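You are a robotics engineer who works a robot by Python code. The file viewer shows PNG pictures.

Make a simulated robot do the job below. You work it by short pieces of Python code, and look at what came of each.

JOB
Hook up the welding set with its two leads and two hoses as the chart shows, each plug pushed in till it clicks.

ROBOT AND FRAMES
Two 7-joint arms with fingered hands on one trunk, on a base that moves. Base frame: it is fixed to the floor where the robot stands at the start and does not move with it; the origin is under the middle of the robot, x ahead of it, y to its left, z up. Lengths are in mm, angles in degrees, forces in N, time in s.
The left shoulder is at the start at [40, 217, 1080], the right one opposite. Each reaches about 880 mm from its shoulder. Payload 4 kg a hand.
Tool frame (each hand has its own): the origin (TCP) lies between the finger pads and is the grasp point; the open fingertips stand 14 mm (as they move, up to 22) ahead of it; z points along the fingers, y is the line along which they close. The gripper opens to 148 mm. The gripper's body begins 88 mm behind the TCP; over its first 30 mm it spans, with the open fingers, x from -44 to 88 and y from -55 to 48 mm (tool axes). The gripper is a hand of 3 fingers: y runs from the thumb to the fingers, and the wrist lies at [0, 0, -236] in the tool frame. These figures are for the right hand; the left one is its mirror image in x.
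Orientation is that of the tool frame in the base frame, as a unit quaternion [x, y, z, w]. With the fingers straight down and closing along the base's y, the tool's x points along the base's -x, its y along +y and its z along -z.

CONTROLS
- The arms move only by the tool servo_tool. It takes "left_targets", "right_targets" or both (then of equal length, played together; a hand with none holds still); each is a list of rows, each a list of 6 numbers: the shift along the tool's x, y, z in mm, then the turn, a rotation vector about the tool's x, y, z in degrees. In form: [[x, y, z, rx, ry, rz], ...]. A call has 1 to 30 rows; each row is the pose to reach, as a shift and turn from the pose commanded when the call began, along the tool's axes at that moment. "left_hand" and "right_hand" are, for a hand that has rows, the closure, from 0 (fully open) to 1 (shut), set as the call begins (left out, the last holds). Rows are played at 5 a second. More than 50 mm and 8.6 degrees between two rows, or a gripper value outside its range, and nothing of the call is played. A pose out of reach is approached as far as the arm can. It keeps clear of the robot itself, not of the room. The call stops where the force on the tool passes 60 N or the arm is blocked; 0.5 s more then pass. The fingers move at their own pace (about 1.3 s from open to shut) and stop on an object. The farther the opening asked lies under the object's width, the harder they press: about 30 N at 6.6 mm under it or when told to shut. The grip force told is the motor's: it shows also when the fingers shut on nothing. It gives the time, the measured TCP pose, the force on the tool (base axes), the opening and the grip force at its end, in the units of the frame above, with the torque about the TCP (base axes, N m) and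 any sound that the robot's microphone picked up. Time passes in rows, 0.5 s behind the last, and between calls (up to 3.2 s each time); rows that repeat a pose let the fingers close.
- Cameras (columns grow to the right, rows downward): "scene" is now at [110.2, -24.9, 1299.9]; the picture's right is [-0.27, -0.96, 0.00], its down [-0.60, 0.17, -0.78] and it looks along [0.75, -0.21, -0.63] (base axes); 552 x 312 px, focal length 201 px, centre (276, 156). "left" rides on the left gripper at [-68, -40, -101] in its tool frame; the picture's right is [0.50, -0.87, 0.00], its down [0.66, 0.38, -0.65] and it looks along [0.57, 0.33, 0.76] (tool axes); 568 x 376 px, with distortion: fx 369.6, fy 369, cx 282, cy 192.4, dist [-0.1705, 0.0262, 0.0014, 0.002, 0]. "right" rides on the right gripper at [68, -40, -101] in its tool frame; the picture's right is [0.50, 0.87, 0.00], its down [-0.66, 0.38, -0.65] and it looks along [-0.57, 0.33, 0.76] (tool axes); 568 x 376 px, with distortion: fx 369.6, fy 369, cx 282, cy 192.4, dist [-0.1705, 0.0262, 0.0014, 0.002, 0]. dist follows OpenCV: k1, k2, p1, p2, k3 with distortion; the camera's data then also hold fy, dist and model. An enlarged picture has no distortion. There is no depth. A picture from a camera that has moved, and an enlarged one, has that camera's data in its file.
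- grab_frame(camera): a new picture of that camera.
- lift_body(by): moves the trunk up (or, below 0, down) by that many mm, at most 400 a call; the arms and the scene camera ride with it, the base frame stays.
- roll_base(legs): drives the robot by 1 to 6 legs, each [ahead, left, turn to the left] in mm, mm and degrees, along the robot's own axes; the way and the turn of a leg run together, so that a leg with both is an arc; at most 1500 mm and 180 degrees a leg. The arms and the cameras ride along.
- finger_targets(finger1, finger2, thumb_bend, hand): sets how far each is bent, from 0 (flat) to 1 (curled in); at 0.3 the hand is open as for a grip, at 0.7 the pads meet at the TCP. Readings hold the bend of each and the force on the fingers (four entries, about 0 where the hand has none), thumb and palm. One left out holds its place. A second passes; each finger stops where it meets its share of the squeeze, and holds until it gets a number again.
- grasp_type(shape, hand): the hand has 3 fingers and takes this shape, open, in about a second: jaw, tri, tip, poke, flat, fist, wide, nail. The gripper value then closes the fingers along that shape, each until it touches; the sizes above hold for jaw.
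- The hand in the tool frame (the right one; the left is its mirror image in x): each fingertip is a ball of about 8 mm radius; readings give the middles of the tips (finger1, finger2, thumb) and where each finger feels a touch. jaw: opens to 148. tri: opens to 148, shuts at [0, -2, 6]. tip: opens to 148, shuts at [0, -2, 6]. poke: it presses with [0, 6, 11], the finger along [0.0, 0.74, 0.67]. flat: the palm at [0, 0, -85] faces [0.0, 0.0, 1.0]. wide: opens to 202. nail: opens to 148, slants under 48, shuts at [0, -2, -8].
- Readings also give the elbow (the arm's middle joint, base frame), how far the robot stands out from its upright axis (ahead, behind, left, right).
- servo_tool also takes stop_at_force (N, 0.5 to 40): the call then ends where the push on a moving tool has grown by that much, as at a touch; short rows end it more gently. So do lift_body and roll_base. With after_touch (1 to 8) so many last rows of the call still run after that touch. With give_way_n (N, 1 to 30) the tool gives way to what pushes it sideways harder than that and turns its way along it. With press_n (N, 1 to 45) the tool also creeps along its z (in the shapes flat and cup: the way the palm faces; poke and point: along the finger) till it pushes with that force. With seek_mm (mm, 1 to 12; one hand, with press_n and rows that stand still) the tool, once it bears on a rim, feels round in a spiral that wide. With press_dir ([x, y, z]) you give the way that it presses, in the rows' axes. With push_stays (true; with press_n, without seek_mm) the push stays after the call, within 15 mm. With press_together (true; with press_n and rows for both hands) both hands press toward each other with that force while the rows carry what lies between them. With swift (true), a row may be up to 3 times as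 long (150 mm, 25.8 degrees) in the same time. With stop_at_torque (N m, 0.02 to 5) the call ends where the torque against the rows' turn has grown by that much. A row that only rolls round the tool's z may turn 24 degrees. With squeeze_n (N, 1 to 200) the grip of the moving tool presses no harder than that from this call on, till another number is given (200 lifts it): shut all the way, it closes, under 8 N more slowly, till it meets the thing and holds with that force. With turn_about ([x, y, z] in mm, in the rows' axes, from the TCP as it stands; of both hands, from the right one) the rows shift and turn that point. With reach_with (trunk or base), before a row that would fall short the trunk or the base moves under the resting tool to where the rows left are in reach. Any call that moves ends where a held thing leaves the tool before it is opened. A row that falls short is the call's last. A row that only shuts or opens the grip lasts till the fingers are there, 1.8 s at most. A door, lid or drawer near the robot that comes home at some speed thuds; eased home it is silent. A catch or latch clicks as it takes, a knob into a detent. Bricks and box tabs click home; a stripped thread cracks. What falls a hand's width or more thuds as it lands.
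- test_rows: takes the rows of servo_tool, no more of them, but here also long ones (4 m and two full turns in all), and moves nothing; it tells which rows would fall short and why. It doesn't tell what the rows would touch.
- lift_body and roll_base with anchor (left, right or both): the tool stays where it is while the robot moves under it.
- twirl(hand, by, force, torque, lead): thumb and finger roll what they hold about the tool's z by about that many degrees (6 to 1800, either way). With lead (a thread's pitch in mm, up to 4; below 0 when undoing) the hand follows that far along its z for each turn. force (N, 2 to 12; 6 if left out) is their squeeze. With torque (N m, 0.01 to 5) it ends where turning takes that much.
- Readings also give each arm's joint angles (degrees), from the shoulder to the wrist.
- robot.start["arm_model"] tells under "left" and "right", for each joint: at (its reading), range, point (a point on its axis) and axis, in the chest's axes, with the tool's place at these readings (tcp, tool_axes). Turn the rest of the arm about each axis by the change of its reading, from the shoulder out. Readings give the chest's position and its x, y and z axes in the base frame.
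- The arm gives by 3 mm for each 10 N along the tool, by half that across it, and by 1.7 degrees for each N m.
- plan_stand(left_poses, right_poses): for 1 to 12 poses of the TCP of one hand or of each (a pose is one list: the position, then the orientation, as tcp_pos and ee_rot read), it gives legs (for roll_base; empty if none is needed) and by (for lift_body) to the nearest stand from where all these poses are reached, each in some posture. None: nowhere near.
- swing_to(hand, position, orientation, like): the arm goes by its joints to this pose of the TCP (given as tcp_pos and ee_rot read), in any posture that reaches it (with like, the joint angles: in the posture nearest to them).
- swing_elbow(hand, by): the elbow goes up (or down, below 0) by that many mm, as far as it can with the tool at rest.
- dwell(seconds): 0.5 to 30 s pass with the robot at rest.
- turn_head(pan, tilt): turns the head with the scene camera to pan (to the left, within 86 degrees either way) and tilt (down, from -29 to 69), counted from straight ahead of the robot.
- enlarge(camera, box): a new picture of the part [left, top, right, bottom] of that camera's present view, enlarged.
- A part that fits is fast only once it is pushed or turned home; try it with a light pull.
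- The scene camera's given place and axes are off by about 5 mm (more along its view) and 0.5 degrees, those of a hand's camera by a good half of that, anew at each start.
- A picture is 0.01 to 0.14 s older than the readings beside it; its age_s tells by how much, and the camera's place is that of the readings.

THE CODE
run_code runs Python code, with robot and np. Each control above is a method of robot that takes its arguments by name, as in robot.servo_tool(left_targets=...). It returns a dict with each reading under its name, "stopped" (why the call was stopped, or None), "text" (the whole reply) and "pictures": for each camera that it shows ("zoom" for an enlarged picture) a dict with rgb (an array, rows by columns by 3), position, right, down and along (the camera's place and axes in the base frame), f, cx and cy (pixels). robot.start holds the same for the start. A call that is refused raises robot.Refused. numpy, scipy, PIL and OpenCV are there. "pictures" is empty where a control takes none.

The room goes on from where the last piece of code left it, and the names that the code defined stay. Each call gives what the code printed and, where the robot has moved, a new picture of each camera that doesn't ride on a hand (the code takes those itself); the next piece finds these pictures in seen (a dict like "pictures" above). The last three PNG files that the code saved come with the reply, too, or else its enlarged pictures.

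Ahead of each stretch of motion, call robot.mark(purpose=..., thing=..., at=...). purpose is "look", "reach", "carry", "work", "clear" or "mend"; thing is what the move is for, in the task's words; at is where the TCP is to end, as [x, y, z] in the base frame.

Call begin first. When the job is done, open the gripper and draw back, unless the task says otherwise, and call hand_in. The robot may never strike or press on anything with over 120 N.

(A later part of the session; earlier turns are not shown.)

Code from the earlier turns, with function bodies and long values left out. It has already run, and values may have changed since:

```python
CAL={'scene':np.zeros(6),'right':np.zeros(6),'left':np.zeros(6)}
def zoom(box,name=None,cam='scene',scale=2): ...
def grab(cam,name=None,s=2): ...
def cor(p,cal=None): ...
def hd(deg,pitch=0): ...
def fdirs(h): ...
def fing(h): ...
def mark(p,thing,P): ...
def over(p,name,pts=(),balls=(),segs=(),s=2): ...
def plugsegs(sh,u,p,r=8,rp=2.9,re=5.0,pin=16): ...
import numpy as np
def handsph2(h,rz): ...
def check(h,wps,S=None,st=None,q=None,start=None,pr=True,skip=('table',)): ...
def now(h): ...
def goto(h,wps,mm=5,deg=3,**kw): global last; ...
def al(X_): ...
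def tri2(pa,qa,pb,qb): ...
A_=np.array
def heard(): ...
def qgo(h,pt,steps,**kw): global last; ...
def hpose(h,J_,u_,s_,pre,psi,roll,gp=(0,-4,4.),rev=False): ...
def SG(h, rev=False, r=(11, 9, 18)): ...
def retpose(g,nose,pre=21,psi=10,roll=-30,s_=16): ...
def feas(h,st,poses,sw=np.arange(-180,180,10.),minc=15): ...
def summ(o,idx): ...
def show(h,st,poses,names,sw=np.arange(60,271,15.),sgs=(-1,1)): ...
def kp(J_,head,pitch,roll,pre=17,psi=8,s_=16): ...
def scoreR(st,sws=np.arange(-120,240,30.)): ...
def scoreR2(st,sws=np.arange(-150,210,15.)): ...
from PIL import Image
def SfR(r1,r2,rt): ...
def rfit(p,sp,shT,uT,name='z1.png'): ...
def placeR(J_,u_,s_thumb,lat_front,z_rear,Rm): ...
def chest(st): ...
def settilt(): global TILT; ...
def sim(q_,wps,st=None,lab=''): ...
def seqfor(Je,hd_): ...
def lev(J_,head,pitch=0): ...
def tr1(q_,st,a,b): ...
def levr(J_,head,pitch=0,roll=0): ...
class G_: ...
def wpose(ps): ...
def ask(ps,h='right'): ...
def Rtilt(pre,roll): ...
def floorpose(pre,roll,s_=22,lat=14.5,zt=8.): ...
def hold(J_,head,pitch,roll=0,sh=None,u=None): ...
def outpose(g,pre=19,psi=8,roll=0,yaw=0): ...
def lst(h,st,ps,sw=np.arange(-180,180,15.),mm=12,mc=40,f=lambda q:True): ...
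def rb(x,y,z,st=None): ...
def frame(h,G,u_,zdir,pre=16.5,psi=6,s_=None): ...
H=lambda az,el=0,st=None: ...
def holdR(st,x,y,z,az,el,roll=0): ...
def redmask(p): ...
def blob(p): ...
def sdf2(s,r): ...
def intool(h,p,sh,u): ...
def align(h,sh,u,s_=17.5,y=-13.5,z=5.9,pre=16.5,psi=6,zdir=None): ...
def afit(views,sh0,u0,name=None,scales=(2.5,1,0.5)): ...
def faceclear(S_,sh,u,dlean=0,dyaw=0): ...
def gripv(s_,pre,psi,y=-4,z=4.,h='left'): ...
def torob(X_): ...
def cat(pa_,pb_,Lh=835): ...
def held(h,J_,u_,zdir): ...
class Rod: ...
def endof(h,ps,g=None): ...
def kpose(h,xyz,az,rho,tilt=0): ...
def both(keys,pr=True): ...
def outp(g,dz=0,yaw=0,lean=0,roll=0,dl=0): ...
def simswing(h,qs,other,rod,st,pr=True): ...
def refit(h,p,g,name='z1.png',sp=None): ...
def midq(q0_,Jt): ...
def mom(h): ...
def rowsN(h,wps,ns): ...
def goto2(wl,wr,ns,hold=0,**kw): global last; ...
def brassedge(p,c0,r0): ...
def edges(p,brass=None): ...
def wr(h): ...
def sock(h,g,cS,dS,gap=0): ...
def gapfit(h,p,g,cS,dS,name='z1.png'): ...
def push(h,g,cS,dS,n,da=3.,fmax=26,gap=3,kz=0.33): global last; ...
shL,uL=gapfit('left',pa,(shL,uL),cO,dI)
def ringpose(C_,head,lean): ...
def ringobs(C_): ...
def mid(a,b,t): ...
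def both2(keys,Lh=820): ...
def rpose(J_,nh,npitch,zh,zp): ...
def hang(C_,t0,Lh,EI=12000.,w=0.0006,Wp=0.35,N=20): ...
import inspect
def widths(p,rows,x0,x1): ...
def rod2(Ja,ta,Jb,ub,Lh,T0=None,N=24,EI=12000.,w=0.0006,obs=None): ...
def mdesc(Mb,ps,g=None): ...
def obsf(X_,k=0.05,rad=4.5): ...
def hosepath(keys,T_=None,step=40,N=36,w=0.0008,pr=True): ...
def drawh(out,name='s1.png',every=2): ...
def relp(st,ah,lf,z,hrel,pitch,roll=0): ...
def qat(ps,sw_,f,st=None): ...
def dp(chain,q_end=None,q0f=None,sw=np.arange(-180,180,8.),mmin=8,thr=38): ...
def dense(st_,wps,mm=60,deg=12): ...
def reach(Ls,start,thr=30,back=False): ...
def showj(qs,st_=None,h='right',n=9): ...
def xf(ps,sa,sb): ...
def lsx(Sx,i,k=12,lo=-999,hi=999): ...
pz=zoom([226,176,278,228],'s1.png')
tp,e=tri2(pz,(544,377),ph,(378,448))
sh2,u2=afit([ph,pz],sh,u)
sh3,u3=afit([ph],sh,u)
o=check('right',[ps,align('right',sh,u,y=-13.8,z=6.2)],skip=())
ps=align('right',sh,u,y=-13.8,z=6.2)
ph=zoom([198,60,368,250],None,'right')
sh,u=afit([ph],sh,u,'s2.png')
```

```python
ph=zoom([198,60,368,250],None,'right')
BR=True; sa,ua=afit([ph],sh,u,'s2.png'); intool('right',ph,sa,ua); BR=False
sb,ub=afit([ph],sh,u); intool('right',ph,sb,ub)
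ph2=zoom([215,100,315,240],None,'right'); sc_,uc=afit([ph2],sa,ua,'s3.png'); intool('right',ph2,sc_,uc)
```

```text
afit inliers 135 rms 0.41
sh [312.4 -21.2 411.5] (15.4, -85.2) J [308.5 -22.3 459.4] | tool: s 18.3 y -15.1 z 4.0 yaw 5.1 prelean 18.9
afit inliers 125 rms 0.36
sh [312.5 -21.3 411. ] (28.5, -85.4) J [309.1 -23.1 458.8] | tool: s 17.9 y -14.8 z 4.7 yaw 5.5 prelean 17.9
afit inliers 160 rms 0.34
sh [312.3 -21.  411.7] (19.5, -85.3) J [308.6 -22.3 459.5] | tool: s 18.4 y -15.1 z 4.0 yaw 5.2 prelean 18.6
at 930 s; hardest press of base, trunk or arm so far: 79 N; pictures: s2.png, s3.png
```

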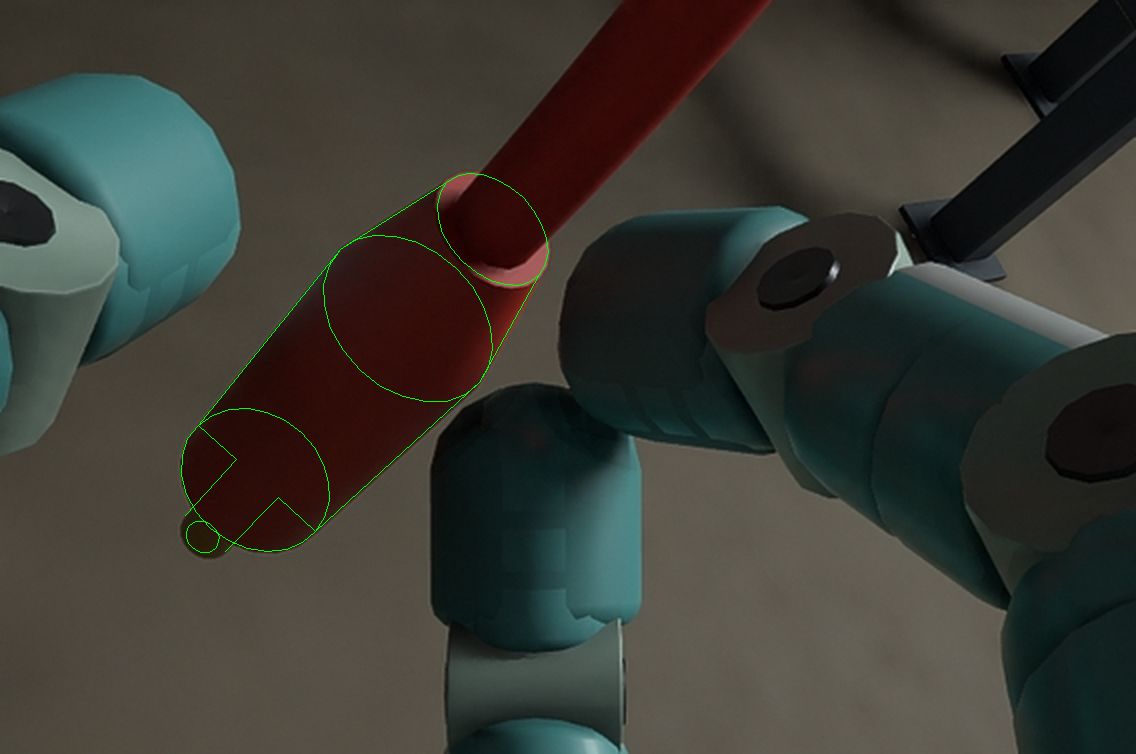

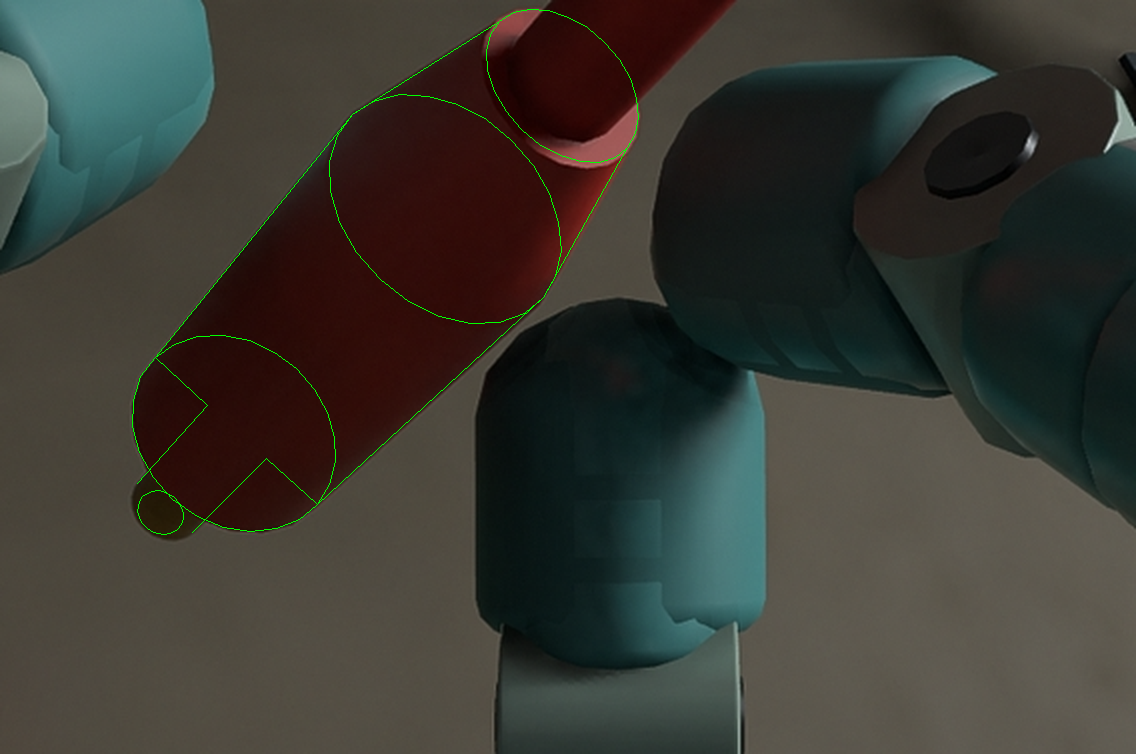

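```python
ps=align('right',sc_,uc,y=-14,z=5.9,pre=17); goto('right',[ps],mm=3,deg=2,hold=1)
ph2=zoom([215,90,315,235],None,'right'); sh,u=afit([ph2],sc_,uc,'s3.png'); a_,b_=intool('right',ph2,sh,u)
J_=a_-48*b_; s_=-J_[0]/b_[0]; zz=(J_+s_*b_)[2]
if 4.8<zz<7 and 16<s_<19.5:
    last=robot.finger_targets(thumb_bend=0.8,hand='right'); fing('right')
    ph2=zoom([215,90,335,235],None,'right'); sh,u=afit([ph2],sh+now('right')[1]@A_([0,10,0.]),u,'s2.png'); gg=intool('right',ph2,sh,u)
```

```text
right stop None t 931.9 P [297.4 -29.  442.4] F [ 1.  -0.6  0. ] T [0. 0. 0.] q [  38.   10. -100.   46.   97.   49.   40.] sw 86 elbow [-56. 164. 711.] 
  >> right joints allow a turn about the tool's z of: [130.0, -210.0]
  >> hardest press of base, trunk or arm so far: 79 N
  >> stops so far: 2
right tips [[9.9, 6.5, 6.2], [-6.8, 4.0, 5.7], [1.2, -37.6, 6.5]] bend [0.68, 0.7, 0.54] ff [0.1, 0.0, 0.0, 0.0, 0.1, 0.1] w 29.7 gf 0.1
afit inliers 163 rms 0.34
sh [312.7 -20.6 410.8] (22.3, -85.4) J [309.2 -22.  458.6] | tool: s 17.9 y -14.5 z 6.3 yaw 6.0 prelean 16.5
right tips [[13.8, 5.1, 7.6], [-6.1, 12.3, 7.6], [-0.2, -12.1, 6.8]] bend [0.66, 0.68, 0.68] ff [4.8, 13.3, 0.0, 0.1, 17.1, 0.1] w 7.1 gf 17.4
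afit inliers 4 rms 0.52
sh [303.7 -14.4 420.4] (90.7, -67.6) J [303.9 -32.6 464.8] | tool: s 24.6 y -8.9 z 2.5 yaw 18.5 prelean -0.6
at 933 s; hardest press of base, trunk or arm so far: 79 N; pictures: scene, s3.png, s2.png
```

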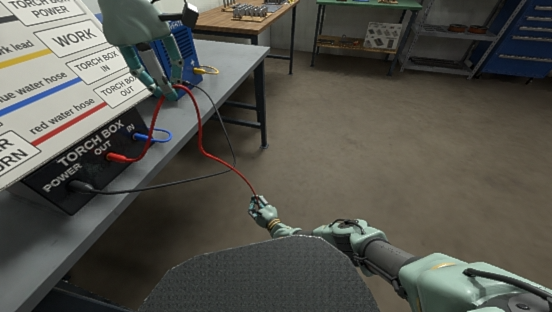

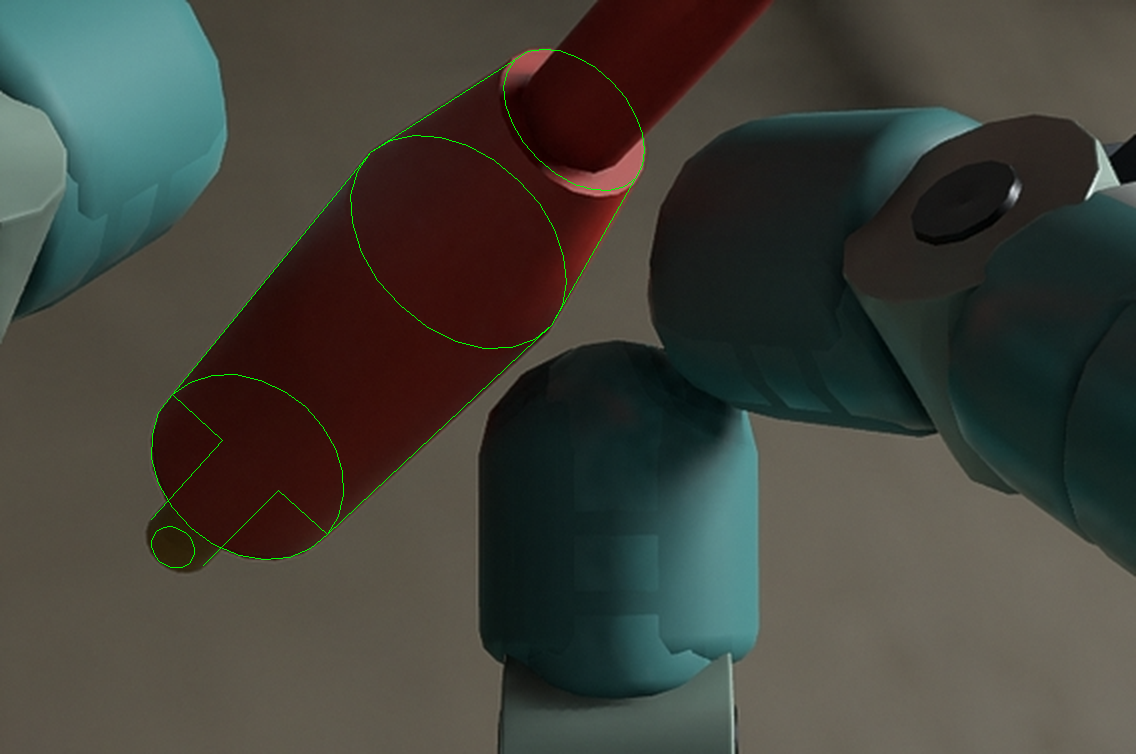

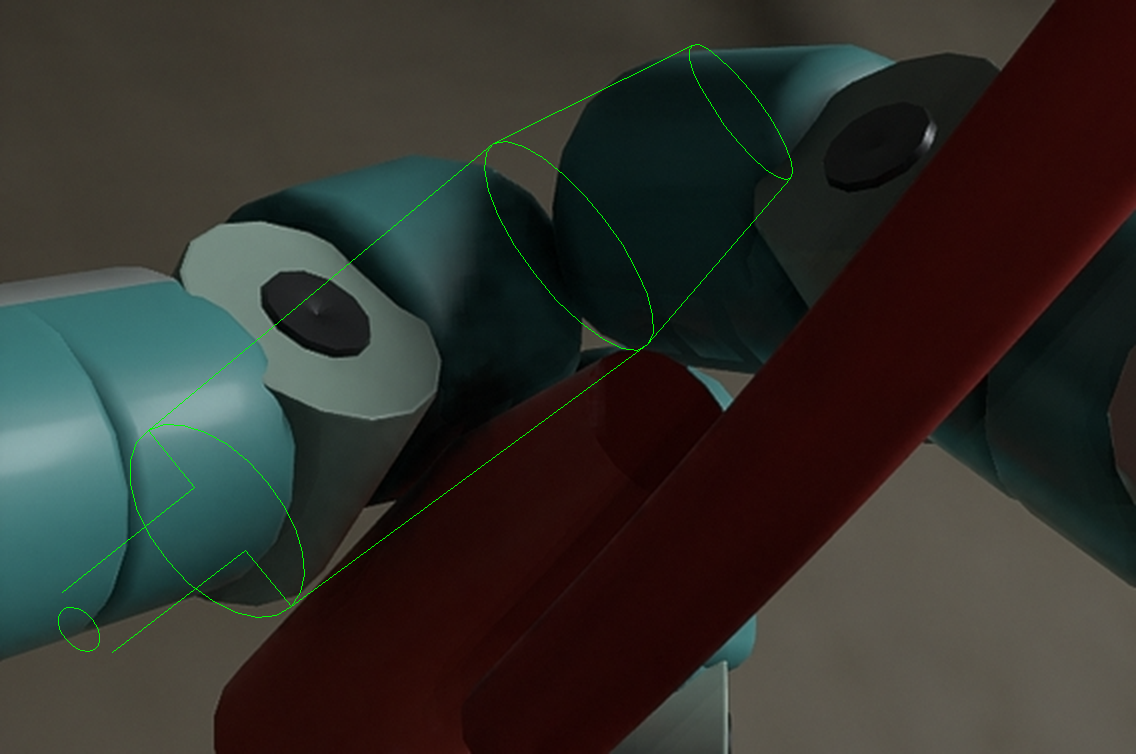

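```python
pr_=grab('right','s1.png',2); pz=zoom([226,176,290,232],'s2.png'); ph=zoom([190,90,390,330],'s3.png','right')
print(last['right_touch'] if 'right_touch' in last else [k for k in last if k.startswith('right')])
print([ (k,last[k]) for k in last if 'touch' in k])
```

```text
[[11.9, 2.8, 2.1], [-7.2, 7.1, 6.4], [-1.2, -7.9, 5.2]]
[('right_touch', [[11.9, 2.8, 2.1], [-7.2, 7.1, 6.4], [-1.2, -7.9, 5.2]])]
at 934 s; hardest press of base, trunk or arm so far: 79 N; pictures: s1.png, s2.png, s3.png
```

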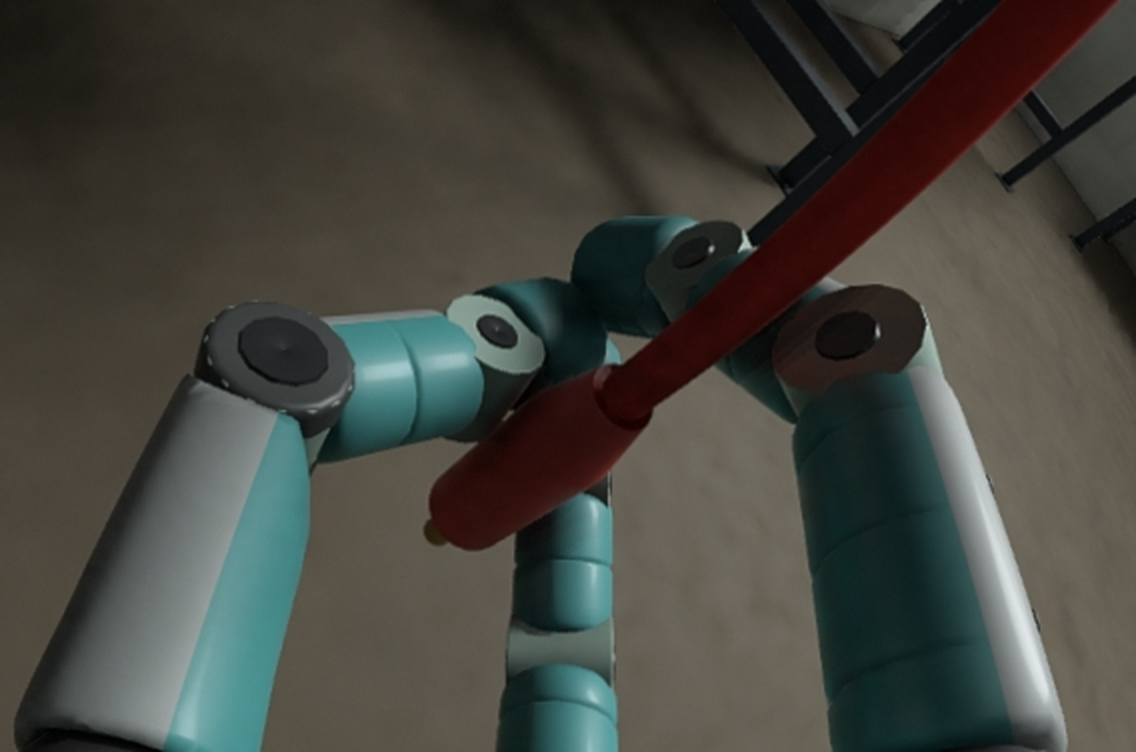

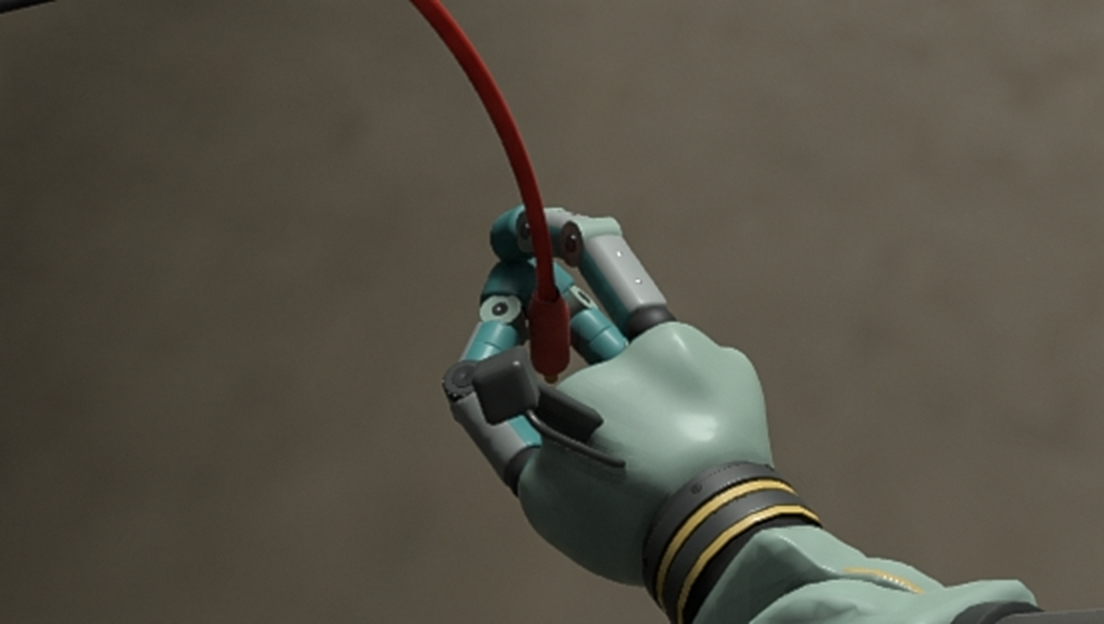

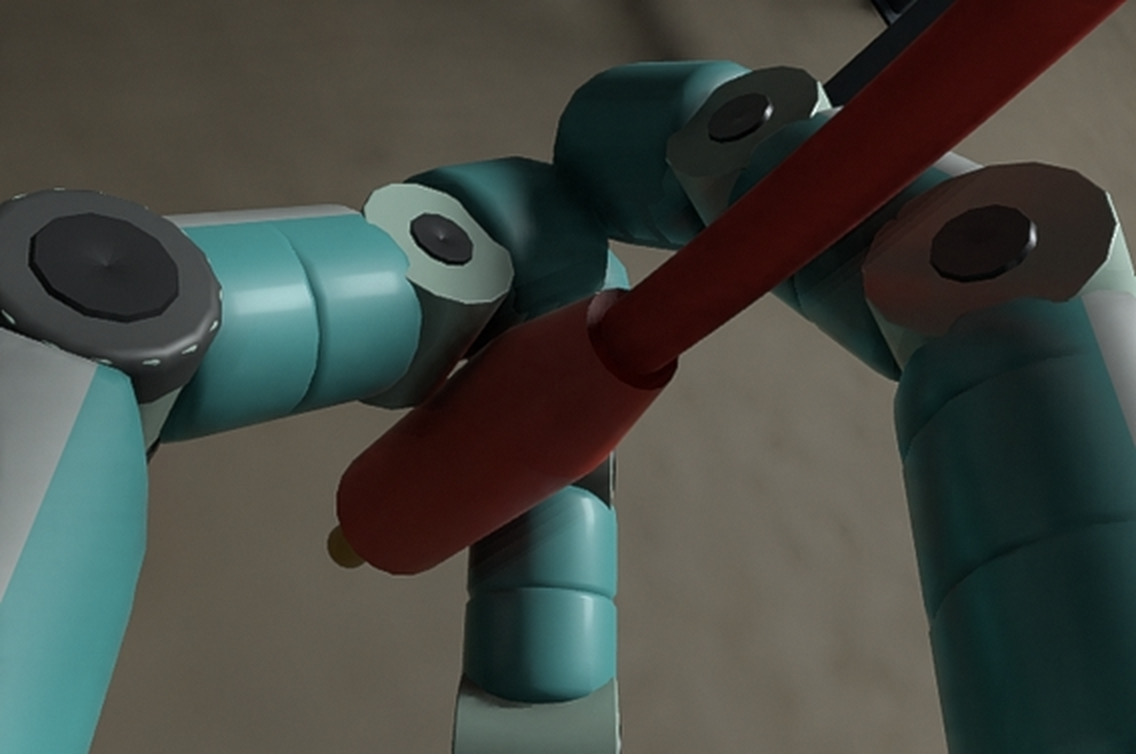

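```python
r=robot.grab_frame(camera='right'); print([k for k in r if k!='pictures'][:40]); print(r['text'][:600])
def gdesc(a,b):
    J_=a-48*b; s_=-J_[0]/b[0]; return 's %.1f y %.1f z %.1f yaw %.1f pre %.1f'%(s_,*(J_+s_*b)[1:],np.degrees(np.arctan2(-b[1],abs(b[0]))),np.degrees(np.arcsin(b[2])))
print('L',gdesc(shL,uL))
for k,v in list(globals().items()):
    try:
        if isinstance(v,(tuple,list)) and len(v)==2 and np.shape(v[0])==(3,) and np.shape(v[1])==(3,) and abs(np.linalg.norm(v[1])-1)<1e-3 and np.linalg.norm(v[0])<70: print(k,'R' if v[1][0]<0 else 'L',gdesc(*v))
    except Exception: pass
    if isinstance(v,dict) and 'right_fingertips' in v and k not in('last','r'):
        for h in ('left','right'):
            if v.get(h+'_grip_force',0)>12: print(k,h,v.get('time'),v[h+'_fingertips'],v[h+'_finger forces'],v.get(h+'_touch'))
```

```text
['stopped', 'text', 'taken']
taken
L s 17.2 y -3.4 z 3.6 yaw -1.3 pre 26.2
gg R s 24.6 y -8.9 z 2.5 yaw 18.5 pre -0.6
gL L s 18.0 y -1.3 z 6.4 yaw -1.4 pre 19.4
at 934 s; hardest press of base, trunk or arm so far: 79 N; pictures: none, as the robot has not moved
```

```python
import linecache,re
ks=sorted([k for k in linecache.cache if k.startswith('code')],key=lambda k:int(re.sub(r'\D','',k) or 0)); print(len(ks),ks[:3],ks[-3:])
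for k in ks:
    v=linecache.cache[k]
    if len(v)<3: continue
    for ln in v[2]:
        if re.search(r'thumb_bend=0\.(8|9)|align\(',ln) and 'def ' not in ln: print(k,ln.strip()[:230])
```

```text
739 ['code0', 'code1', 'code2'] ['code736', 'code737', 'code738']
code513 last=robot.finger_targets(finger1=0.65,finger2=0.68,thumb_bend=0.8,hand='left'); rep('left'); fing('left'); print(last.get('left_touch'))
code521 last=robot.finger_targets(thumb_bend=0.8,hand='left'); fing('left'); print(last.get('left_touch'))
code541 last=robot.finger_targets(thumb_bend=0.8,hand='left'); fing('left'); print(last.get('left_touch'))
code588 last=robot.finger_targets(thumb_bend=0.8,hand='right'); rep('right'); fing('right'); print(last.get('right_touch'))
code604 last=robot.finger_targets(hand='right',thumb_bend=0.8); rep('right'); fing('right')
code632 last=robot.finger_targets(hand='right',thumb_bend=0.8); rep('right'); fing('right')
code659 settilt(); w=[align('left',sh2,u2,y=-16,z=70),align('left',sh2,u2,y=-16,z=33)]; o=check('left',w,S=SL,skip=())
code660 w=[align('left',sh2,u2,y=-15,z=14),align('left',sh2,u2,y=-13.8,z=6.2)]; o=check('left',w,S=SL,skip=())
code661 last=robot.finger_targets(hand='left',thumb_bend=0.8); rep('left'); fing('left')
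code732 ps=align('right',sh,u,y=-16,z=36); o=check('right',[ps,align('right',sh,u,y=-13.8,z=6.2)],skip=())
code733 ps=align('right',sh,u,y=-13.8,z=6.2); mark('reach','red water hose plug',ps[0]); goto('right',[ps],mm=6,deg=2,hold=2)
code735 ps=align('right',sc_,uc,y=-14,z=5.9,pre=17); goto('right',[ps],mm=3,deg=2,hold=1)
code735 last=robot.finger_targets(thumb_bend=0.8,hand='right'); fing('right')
at 934 s; hardest press of base, trunk or arm so far: 79 N; pictures: none, as the robot has not moved
```

```python
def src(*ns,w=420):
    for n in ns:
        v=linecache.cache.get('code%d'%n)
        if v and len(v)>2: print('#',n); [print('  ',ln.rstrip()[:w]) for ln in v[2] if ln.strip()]
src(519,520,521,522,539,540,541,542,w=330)
```

```text
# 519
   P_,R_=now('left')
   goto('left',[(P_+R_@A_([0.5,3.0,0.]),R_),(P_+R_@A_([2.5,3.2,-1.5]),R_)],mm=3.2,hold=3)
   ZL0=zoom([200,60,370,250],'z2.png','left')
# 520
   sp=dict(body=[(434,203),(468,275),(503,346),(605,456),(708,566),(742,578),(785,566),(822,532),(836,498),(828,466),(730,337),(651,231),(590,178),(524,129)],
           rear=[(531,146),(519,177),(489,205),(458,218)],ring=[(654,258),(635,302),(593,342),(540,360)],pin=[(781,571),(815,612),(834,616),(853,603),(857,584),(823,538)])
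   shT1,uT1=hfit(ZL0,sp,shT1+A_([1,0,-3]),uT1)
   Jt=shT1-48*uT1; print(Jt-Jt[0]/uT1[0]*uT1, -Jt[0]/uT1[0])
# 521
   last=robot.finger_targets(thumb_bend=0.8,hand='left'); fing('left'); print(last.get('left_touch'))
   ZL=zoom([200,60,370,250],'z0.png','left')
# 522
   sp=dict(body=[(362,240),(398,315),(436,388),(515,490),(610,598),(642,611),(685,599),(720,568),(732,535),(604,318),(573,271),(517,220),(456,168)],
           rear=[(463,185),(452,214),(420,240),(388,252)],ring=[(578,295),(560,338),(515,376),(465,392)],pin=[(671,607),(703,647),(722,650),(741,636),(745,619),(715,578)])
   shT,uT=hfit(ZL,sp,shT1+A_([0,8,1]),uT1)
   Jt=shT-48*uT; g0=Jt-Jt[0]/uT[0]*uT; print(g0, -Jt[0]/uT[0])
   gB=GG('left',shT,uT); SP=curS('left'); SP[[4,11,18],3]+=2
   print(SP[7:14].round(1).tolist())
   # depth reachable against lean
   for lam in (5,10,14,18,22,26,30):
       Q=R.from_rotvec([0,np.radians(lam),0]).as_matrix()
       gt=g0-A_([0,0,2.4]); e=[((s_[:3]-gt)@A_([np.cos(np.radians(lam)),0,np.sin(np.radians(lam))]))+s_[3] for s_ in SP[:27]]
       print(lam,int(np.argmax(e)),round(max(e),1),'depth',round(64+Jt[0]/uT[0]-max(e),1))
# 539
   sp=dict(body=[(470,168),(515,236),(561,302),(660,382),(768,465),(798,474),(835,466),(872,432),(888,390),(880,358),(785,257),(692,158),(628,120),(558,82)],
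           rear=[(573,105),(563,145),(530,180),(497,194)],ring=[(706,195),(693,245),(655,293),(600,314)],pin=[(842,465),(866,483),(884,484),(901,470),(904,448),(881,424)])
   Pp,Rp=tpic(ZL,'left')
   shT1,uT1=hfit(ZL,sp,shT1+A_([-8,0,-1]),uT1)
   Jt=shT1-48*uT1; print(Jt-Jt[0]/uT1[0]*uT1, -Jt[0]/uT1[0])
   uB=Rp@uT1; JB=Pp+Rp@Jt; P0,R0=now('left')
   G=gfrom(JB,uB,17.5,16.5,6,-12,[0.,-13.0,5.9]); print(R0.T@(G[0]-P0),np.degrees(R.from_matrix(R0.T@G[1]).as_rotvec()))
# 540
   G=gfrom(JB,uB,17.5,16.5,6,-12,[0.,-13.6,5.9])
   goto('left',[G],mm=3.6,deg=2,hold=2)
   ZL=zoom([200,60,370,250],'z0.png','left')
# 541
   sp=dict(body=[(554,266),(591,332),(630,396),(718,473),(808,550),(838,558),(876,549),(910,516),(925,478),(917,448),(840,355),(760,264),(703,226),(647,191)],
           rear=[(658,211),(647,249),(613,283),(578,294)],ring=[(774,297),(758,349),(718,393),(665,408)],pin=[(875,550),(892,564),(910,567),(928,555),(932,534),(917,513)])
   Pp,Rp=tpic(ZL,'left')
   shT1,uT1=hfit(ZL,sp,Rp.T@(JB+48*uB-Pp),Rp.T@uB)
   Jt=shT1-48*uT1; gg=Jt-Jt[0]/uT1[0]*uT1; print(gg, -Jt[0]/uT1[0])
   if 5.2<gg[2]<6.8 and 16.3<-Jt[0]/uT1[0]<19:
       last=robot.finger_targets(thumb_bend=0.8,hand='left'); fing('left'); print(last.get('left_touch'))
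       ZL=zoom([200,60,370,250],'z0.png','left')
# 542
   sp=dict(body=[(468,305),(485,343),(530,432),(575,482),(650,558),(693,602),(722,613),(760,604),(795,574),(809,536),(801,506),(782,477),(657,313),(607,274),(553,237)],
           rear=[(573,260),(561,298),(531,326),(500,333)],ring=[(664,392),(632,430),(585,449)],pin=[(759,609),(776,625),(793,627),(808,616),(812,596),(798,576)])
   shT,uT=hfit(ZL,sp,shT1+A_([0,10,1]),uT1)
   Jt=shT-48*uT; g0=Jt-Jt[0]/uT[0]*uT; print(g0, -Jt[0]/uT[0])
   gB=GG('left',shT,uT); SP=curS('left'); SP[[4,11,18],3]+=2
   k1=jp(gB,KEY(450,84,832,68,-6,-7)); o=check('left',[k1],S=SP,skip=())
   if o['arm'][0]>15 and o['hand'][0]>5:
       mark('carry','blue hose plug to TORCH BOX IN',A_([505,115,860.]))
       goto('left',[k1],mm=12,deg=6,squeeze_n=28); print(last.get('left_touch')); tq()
at 934 s; hardest press of base, trunk or arm so far: 79 N; pictures: none, as the robot has not moved
```

```python
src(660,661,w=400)
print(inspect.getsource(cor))
for k,v in list(globals().items()):
    if isinstance(v,dict) and v.get('cam')=='left' and 'rgb' in v: print(k,round(v['f']),round(v['cx']),round(v['cy']),np.round(al(v['position'])))
```

```text
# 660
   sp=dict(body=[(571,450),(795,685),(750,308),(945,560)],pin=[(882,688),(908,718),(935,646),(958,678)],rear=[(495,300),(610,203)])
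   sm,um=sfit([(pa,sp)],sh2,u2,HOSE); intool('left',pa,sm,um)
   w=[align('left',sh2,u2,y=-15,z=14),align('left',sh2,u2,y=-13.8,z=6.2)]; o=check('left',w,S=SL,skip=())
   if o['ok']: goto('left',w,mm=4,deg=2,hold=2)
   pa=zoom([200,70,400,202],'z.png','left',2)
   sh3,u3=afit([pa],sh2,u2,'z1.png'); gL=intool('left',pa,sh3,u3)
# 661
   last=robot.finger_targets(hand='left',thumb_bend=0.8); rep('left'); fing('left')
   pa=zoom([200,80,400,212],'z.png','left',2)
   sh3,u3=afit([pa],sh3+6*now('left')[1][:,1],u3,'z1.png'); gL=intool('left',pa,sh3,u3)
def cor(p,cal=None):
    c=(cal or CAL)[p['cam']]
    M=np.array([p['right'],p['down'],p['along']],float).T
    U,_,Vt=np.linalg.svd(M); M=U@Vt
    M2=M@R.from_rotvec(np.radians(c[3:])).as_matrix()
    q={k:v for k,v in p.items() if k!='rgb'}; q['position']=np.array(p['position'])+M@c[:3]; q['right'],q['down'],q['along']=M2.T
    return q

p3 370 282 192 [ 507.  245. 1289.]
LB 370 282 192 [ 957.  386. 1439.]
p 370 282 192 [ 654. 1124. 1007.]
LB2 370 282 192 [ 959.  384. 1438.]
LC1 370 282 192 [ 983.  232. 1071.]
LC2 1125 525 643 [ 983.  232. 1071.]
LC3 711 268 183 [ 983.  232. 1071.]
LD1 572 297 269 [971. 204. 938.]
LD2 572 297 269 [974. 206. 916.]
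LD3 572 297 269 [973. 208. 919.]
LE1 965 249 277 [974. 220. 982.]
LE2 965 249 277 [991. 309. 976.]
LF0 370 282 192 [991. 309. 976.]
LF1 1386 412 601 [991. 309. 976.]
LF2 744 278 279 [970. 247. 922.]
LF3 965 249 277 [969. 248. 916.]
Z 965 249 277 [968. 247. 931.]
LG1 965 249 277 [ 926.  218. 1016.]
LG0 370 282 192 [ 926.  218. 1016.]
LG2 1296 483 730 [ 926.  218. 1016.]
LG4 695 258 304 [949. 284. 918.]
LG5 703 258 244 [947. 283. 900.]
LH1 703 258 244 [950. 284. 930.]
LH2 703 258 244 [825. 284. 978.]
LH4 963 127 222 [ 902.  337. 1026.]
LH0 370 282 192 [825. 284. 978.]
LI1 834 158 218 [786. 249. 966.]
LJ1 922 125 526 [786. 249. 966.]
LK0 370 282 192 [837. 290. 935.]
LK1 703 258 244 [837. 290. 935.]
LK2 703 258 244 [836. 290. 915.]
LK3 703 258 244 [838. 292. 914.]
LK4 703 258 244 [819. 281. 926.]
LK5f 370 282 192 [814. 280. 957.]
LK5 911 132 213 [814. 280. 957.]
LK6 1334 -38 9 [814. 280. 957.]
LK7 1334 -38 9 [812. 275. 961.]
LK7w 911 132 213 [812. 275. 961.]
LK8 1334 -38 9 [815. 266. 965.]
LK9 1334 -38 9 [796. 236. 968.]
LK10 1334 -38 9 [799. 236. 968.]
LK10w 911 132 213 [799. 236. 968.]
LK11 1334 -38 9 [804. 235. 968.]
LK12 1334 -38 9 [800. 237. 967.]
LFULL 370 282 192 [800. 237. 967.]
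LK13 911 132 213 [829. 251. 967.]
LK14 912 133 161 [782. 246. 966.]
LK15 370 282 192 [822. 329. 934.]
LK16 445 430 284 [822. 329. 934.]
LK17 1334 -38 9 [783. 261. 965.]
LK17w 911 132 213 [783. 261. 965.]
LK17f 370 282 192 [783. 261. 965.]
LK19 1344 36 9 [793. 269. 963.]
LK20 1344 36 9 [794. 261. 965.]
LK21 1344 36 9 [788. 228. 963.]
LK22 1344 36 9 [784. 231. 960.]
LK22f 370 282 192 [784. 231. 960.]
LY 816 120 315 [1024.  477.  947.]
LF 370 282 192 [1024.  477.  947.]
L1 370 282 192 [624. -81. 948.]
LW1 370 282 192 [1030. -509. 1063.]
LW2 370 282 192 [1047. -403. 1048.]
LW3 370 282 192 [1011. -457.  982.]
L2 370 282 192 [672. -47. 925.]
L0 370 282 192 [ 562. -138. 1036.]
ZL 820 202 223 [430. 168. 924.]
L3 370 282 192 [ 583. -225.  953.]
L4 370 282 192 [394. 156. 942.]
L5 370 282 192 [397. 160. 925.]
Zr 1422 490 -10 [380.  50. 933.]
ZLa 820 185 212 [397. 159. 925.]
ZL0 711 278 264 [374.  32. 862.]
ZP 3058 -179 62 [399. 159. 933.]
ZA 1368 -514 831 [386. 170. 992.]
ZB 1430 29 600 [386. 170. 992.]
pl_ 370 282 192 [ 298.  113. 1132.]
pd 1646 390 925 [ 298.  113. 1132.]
at 934 s; hardest press of base, trunk or arm so far: 79 N; pictures: none, as the robot has not moved
```

```python
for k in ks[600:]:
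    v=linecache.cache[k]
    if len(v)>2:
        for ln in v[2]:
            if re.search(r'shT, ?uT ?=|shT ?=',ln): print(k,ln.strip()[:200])
print(CAL)
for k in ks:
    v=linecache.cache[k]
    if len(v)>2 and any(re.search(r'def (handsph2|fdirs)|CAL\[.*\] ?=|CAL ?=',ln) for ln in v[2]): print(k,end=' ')
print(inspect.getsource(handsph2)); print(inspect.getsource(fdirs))
```

```text
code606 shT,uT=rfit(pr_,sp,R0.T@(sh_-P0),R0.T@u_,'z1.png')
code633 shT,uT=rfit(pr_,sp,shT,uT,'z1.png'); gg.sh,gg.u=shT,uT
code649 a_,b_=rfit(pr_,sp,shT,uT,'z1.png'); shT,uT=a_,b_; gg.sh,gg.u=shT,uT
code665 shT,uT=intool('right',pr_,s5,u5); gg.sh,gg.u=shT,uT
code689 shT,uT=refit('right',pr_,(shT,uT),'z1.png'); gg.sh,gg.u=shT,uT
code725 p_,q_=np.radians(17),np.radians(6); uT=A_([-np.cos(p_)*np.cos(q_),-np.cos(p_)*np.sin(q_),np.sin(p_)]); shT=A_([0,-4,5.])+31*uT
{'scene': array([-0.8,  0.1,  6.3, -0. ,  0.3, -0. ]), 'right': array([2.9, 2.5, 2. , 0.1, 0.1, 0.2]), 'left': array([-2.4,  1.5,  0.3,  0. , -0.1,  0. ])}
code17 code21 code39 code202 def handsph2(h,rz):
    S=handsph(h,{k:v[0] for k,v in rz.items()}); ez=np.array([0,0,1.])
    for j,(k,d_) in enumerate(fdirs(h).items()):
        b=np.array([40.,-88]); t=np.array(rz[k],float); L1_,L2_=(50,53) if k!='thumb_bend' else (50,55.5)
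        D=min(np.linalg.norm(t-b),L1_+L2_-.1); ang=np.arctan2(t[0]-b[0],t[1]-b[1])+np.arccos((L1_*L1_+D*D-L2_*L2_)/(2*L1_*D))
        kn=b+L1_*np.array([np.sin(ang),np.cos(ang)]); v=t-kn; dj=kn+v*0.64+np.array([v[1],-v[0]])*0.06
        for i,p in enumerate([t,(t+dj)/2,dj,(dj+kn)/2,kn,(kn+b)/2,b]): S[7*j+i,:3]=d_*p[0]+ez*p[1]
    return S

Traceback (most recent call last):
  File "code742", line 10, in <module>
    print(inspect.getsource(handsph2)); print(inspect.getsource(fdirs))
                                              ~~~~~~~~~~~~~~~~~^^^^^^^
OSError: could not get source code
at 934 s; hardest press of base, trunk or arm so far: 79 N; pictures: none, as the robot has not moved
```

```python
last=robot.dwell(seconds=0.5); fing('left'); fing('right')
pR=grab('right'); pL=grab('left')
def hubs(p,guess):
    im=p['rgb'].astype(float); out=[]
    for (x,y,r) in guess:
        x0,y0=int(x/2),int(y/2); r=int(r/2); sub=im[y0-r:y0+r+1,x0-r:x0+r+1]; out.append(Image.fromarray(sub.astype('uint8')).resize((280,280),Image.BICUBIC))
    return out
gR=[(283,350,64),(496,330,32),(693,252,32),(848,335,64)]; gLf=[(868,363,64),(666,313,32),(459,313,32),(311,386,64)]
im=Image.new('RGB',(1120,560))
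for i,t in enumerate(hubs(pR,gR)): im.paste(t,(280*i,0))
for i,t in enumerate(hubs(pL,gLf)): im.paste(t,(280*i,280))
im=Image.fromarray((255*(np.array(im)/255.)**.6).astype('uint8')); im.save('s1.png')
```

```text
left tips [[-2.3, 8.1, 4.6], [11.8, 6.6, 7.9], [0.0, -6.8, 5.4]] bend [0.71, 0.66, 0.69] ff [0.1, 0.1, 0.0, 0.1, 0.0, 0.0] w 0.5 gf 0.1
right tips [[11.1, 6.6, 7.1], [-7.5, 9.6, 6.6], [0.1, 3.3, -1.5]] bend [0.67, 0.67, 0.75] ff [0.0, 0.0, 0.0, 0.0, 0.0, 0.1] w 0.0 gf 0.1
at 935 s; hardest press of base, trunk or arm so far: 79 N; pictures: scene, s1.png
```

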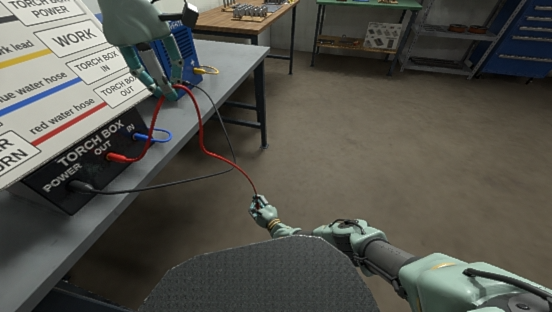

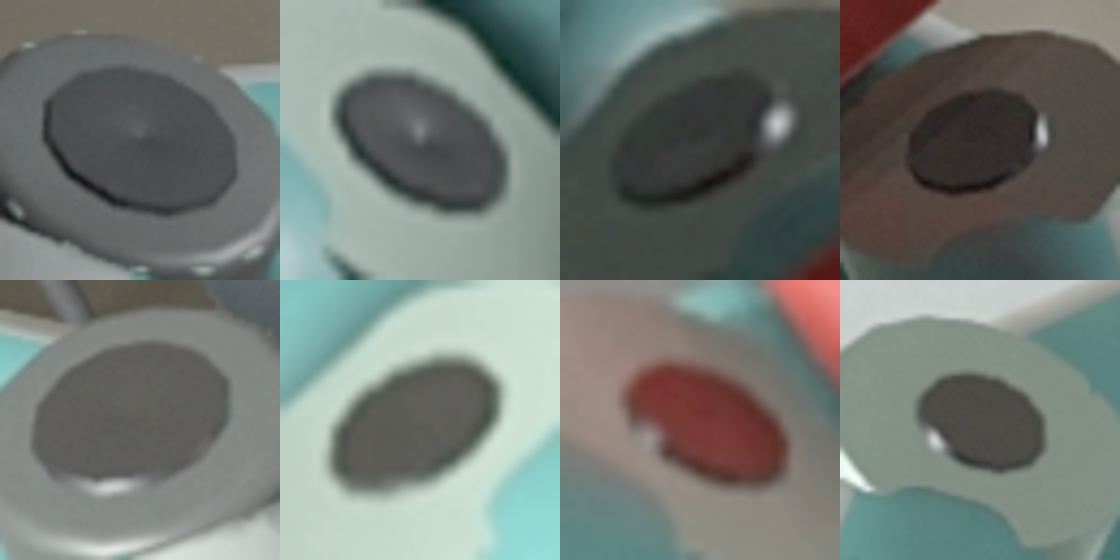

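```python
Tg=np.array([[13.5,7.5,7.5],[-8.5,9.5,7.3],[0,-14.5,7.2]])
Sg=handsph2('right',{k:(float(t@d_),t[2]) for (k,d_),t in zip(fdirs('right').items(),Tg)})
def gmake(s_,z0,lam,psi=3,y=-1.5):
    p_,q_=np.radians(lam),np.radians(psi); u_=A_([-np.cos(p_)*np.cos(q_),-np.cos(p_)*np.sin(q_),np.sin(p_)]); return A_([0,y,z0])+(48-s_)*u_,u_
for s_ in (15,16.5,18,20,22):
    print(s_,[(lam,faceclear(Sg,*gmake(s_,7,lam))[:2]) for lam in (0,6,10,14,18,22)])
print(Sg[7:14].round(1).tolist()); print(Sg[21:].round(0).tolist())
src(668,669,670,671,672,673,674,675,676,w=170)
```

```text
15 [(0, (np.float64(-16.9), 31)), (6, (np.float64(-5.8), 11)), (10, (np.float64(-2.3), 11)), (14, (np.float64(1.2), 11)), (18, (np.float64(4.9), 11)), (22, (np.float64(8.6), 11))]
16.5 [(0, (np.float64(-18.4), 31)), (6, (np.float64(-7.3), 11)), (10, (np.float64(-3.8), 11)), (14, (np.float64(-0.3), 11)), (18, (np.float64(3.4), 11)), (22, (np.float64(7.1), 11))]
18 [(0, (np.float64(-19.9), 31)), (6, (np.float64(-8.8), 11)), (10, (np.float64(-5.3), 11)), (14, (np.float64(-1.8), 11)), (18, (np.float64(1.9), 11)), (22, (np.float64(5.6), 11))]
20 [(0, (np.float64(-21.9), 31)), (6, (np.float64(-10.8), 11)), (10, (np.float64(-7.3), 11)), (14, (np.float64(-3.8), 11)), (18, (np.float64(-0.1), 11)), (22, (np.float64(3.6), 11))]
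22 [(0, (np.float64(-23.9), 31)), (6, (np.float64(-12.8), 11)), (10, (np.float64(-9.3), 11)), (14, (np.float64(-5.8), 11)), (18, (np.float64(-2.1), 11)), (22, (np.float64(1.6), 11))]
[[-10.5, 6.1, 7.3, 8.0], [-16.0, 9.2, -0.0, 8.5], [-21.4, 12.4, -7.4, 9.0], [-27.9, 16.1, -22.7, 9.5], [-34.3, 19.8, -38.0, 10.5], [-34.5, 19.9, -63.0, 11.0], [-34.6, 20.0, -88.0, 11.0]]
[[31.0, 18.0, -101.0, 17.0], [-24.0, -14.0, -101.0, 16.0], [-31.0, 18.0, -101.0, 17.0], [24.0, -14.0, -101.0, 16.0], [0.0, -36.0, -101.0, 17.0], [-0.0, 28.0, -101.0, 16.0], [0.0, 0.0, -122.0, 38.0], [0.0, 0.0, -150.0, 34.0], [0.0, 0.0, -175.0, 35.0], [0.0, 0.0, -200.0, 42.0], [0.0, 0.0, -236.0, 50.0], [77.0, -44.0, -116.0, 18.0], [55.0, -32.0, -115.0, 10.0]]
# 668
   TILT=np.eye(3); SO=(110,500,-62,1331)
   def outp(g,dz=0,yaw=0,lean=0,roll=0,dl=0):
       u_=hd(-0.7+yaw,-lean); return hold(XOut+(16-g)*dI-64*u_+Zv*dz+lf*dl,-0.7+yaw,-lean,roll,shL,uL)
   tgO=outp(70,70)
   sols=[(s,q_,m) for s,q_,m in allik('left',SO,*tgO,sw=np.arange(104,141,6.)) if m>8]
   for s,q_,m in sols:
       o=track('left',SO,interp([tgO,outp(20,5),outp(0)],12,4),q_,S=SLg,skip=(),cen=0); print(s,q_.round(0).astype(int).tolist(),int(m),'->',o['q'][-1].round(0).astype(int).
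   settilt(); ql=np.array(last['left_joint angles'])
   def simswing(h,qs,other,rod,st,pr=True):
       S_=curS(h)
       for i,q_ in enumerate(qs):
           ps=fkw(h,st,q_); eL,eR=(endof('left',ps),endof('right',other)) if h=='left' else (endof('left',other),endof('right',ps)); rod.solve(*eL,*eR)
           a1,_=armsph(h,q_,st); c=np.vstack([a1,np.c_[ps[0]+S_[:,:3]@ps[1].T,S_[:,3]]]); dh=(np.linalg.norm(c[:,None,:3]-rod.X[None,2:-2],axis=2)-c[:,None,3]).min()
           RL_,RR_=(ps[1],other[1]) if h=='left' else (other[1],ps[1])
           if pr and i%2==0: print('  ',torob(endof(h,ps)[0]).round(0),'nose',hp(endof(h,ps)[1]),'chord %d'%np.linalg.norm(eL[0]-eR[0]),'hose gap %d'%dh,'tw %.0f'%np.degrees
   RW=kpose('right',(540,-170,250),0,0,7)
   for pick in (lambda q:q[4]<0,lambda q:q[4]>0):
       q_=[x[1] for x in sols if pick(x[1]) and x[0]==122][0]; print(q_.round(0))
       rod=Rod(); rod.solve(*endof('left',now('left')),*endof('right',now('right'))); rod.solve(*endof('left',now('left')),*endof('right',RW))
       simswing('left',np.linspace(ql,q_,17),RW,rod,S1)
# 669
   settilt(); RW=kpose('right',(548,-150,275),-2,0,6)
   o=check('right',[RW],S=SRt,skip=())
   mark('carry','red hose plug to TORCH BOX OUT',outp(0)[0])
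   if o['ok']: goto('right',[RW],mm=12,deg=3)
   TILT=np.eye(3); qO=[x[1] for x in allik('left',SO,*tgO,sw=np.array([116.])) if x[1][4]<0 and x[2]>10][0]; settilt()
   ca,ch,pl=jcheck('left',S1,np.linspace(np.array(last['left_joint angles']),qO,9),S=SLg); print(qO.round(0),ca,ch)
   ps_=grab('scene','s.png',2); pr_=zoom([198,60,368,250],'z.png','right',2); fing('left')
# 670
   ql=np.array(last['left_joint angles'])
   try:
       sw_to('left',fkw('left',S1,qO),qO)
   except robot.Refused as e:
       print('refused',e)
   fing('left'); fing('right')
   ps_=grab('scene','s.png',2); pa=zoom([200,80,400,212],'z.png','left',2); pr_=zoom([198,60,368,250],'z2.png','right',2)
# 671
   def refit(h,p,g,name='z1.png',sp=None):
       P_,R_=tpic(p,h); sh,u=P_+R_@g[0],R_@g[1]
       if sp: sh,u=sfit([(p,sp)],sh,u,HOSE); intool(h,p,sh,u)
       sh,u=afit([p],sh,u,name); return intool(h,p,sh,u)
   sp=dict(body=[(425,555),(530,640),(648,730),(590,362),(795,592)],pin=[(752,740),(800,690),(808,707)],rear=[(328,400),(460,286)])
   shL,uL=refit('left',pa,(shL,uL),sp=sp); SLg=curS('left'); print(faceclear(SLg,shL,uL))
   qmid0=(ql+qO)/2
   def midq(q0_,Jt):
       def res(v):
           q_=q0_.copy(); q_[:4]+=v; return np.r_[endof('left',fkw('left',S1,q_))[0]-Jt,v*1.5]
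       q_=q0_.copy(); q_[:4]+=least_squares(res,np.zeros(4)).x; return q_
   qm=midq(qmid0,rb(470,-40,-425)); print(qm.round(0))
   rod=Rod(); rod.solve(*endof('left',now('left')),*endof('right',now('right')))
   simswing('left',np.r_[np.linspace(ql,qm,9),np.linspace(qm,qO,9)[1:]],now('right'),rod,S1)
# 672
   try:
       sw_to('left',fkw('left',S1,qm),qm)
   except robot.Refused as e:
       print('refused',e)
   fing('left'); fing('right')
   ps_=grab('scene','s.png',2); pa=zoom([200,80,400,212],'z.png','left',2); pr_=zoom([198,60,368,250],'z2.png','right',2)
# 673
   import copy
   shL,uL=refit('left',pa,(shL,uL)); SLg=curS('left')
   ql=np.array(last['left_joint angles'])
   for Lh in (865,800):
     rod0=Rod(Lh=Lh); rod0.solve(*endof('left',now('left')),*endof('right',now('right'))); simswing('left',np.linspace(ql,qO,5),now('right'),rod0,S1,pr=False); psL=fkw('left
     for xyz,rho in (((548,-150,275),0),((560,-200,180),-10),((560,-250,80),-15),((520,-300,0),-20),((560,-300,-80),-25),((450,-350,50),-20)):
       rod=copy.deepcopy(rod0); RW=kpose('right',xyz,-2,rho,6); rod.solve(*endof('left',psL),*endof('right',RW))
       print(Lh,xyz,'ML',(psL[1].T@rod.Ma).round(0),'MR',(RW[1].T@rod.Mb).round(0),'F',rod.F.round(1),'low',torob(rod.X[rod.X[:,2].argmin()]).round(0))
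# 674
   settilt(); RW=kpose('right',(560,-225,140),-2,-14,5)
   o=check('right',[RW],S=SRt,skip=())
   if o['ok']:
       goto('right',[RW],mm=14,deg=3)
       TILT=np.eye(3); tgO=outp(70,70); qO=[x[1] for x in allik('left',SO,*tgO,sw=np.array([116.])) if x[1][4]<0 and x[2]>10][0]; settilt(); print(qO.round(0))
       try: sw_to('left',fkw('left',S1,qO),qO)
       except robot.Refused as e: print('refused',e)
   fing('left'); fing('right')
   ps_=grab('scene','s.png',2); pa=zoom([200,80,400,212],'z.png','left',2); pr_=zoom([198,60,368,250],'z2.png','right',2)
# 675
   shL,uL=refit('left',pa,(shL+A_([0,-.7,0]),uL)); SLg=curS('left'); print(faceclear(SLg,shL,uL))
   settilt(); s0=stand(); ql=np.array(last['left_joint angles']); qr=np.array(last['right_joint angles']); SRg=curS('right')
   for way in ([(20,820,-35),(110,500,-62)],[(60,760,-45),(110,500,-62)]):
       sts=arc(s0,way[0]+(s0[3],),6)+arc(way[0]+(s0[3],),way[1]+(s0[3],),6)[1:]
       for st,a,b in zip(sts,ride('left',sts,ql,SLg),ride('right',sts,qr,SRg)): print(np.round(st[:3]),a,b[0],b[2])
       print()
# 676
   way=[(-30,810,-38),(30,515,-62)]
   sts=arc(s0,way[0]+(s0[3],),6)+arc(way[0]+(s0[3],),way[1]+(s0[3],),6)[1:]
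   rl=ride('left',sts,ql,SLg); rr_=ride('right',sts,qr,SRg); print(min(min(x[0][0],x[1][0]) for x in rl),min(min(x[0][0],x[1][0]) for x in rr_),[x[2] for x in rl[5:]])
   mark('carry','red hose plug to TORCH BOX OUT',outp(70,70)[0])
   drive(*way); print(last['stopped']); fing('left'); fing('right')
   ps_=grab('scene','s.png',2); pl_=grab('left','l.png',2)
at 935 s; hardest press of base, trunk or arm so far: 79 N; pictures: none, as the robot has not moved
```

```python
shE,uE=A_([312.7,-20.6,410.8]),hd(22.3,-85.4)
mark('mend','red water hose plug',now('right')[0])
last=robot.finger_targets(finger1=0.675,finger2=0.70,thumb_bend=0.52,hand='right'); fing('right')
ps=align('right',shE,uE,y=-16,z=9,pre=14.5,s_=17.5); goto('right',[ps],mm=2,deg=1,hold=4,squeeze_n=6)
for i in range(3):
    last=robot.dwell(seconds=1.3)
    ph2=zoom([205,70,325,235],None,'right'); sh,u=afit([ph2],shE,uE,'s3.png'); intool('right',ph2,sh,u)
```

```text
right tips [[10.7, 6.6, 6.4], [-7.6, 4.8, 6.2], [-0.3, -41.4, 6.3]] bend [0.67, 0.7, 0.52] ff [0.0, 0.0, 0.1, 0.0, 0.0, 0.0] w 33.5 gf 0.2
right stop None t 937.7 P [294.2 -27.3 443.1] F [ 0.4 -0.1 -0.7] T [-0.  0. -0.] q [  37.    9. -100.   44.   93.   52.   42.] sw 87 elbow [-56. 167. 709.] 
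  >> left_mean force: [-0.44, 0.28, -1.24]
  >> right_mean force: [0.16, 0.14, 0.27]
  >> right joints allow a turn about the tool's z of: [130.0, -210.0]
  >> hardest press of base, trunk or arm so far: 79 N
  >> stops so far: 2
right tips [[10.7, 6.6, 6.4], [-7.6, 4.8, 6.2], [-0.3, -41.4, 6.3]] bend [0.67, 0.7, 0.52] ff [0.0, 0.1, 0.1, 0.0, 0.0, 0.0] w 34.1 gf 0.2
afit inliers 155 rms 0.31
sh [313.6 -20.3 410.5] (26.9, -85.2) J [310.1 -22.2 458.3] | tool: s 17.1 y -16.6 z 10.0 yaw 6.5 prelean 14.5
afit inliers 154 rms 0.32
sh [312.4 -20.3 410.6] (25.8, -85.5) J [308.9 -21.9 458.4] | tool: s 17.0 y -15.9 z 9.0 yaw 6.3 prelean 14.5
afit inliers 154 rms 0.28
sh [312.3 -20.2 410.4] (27.6, -85.5) J [308.9 -22.  458.3] | tool: s 16.9 y -15.9 z 9.0 yaw 6.3 prelean 14.3
at 942 s; hardest press of base, trunk or arm so far: 79 N; pictures: scene, s3.png
```

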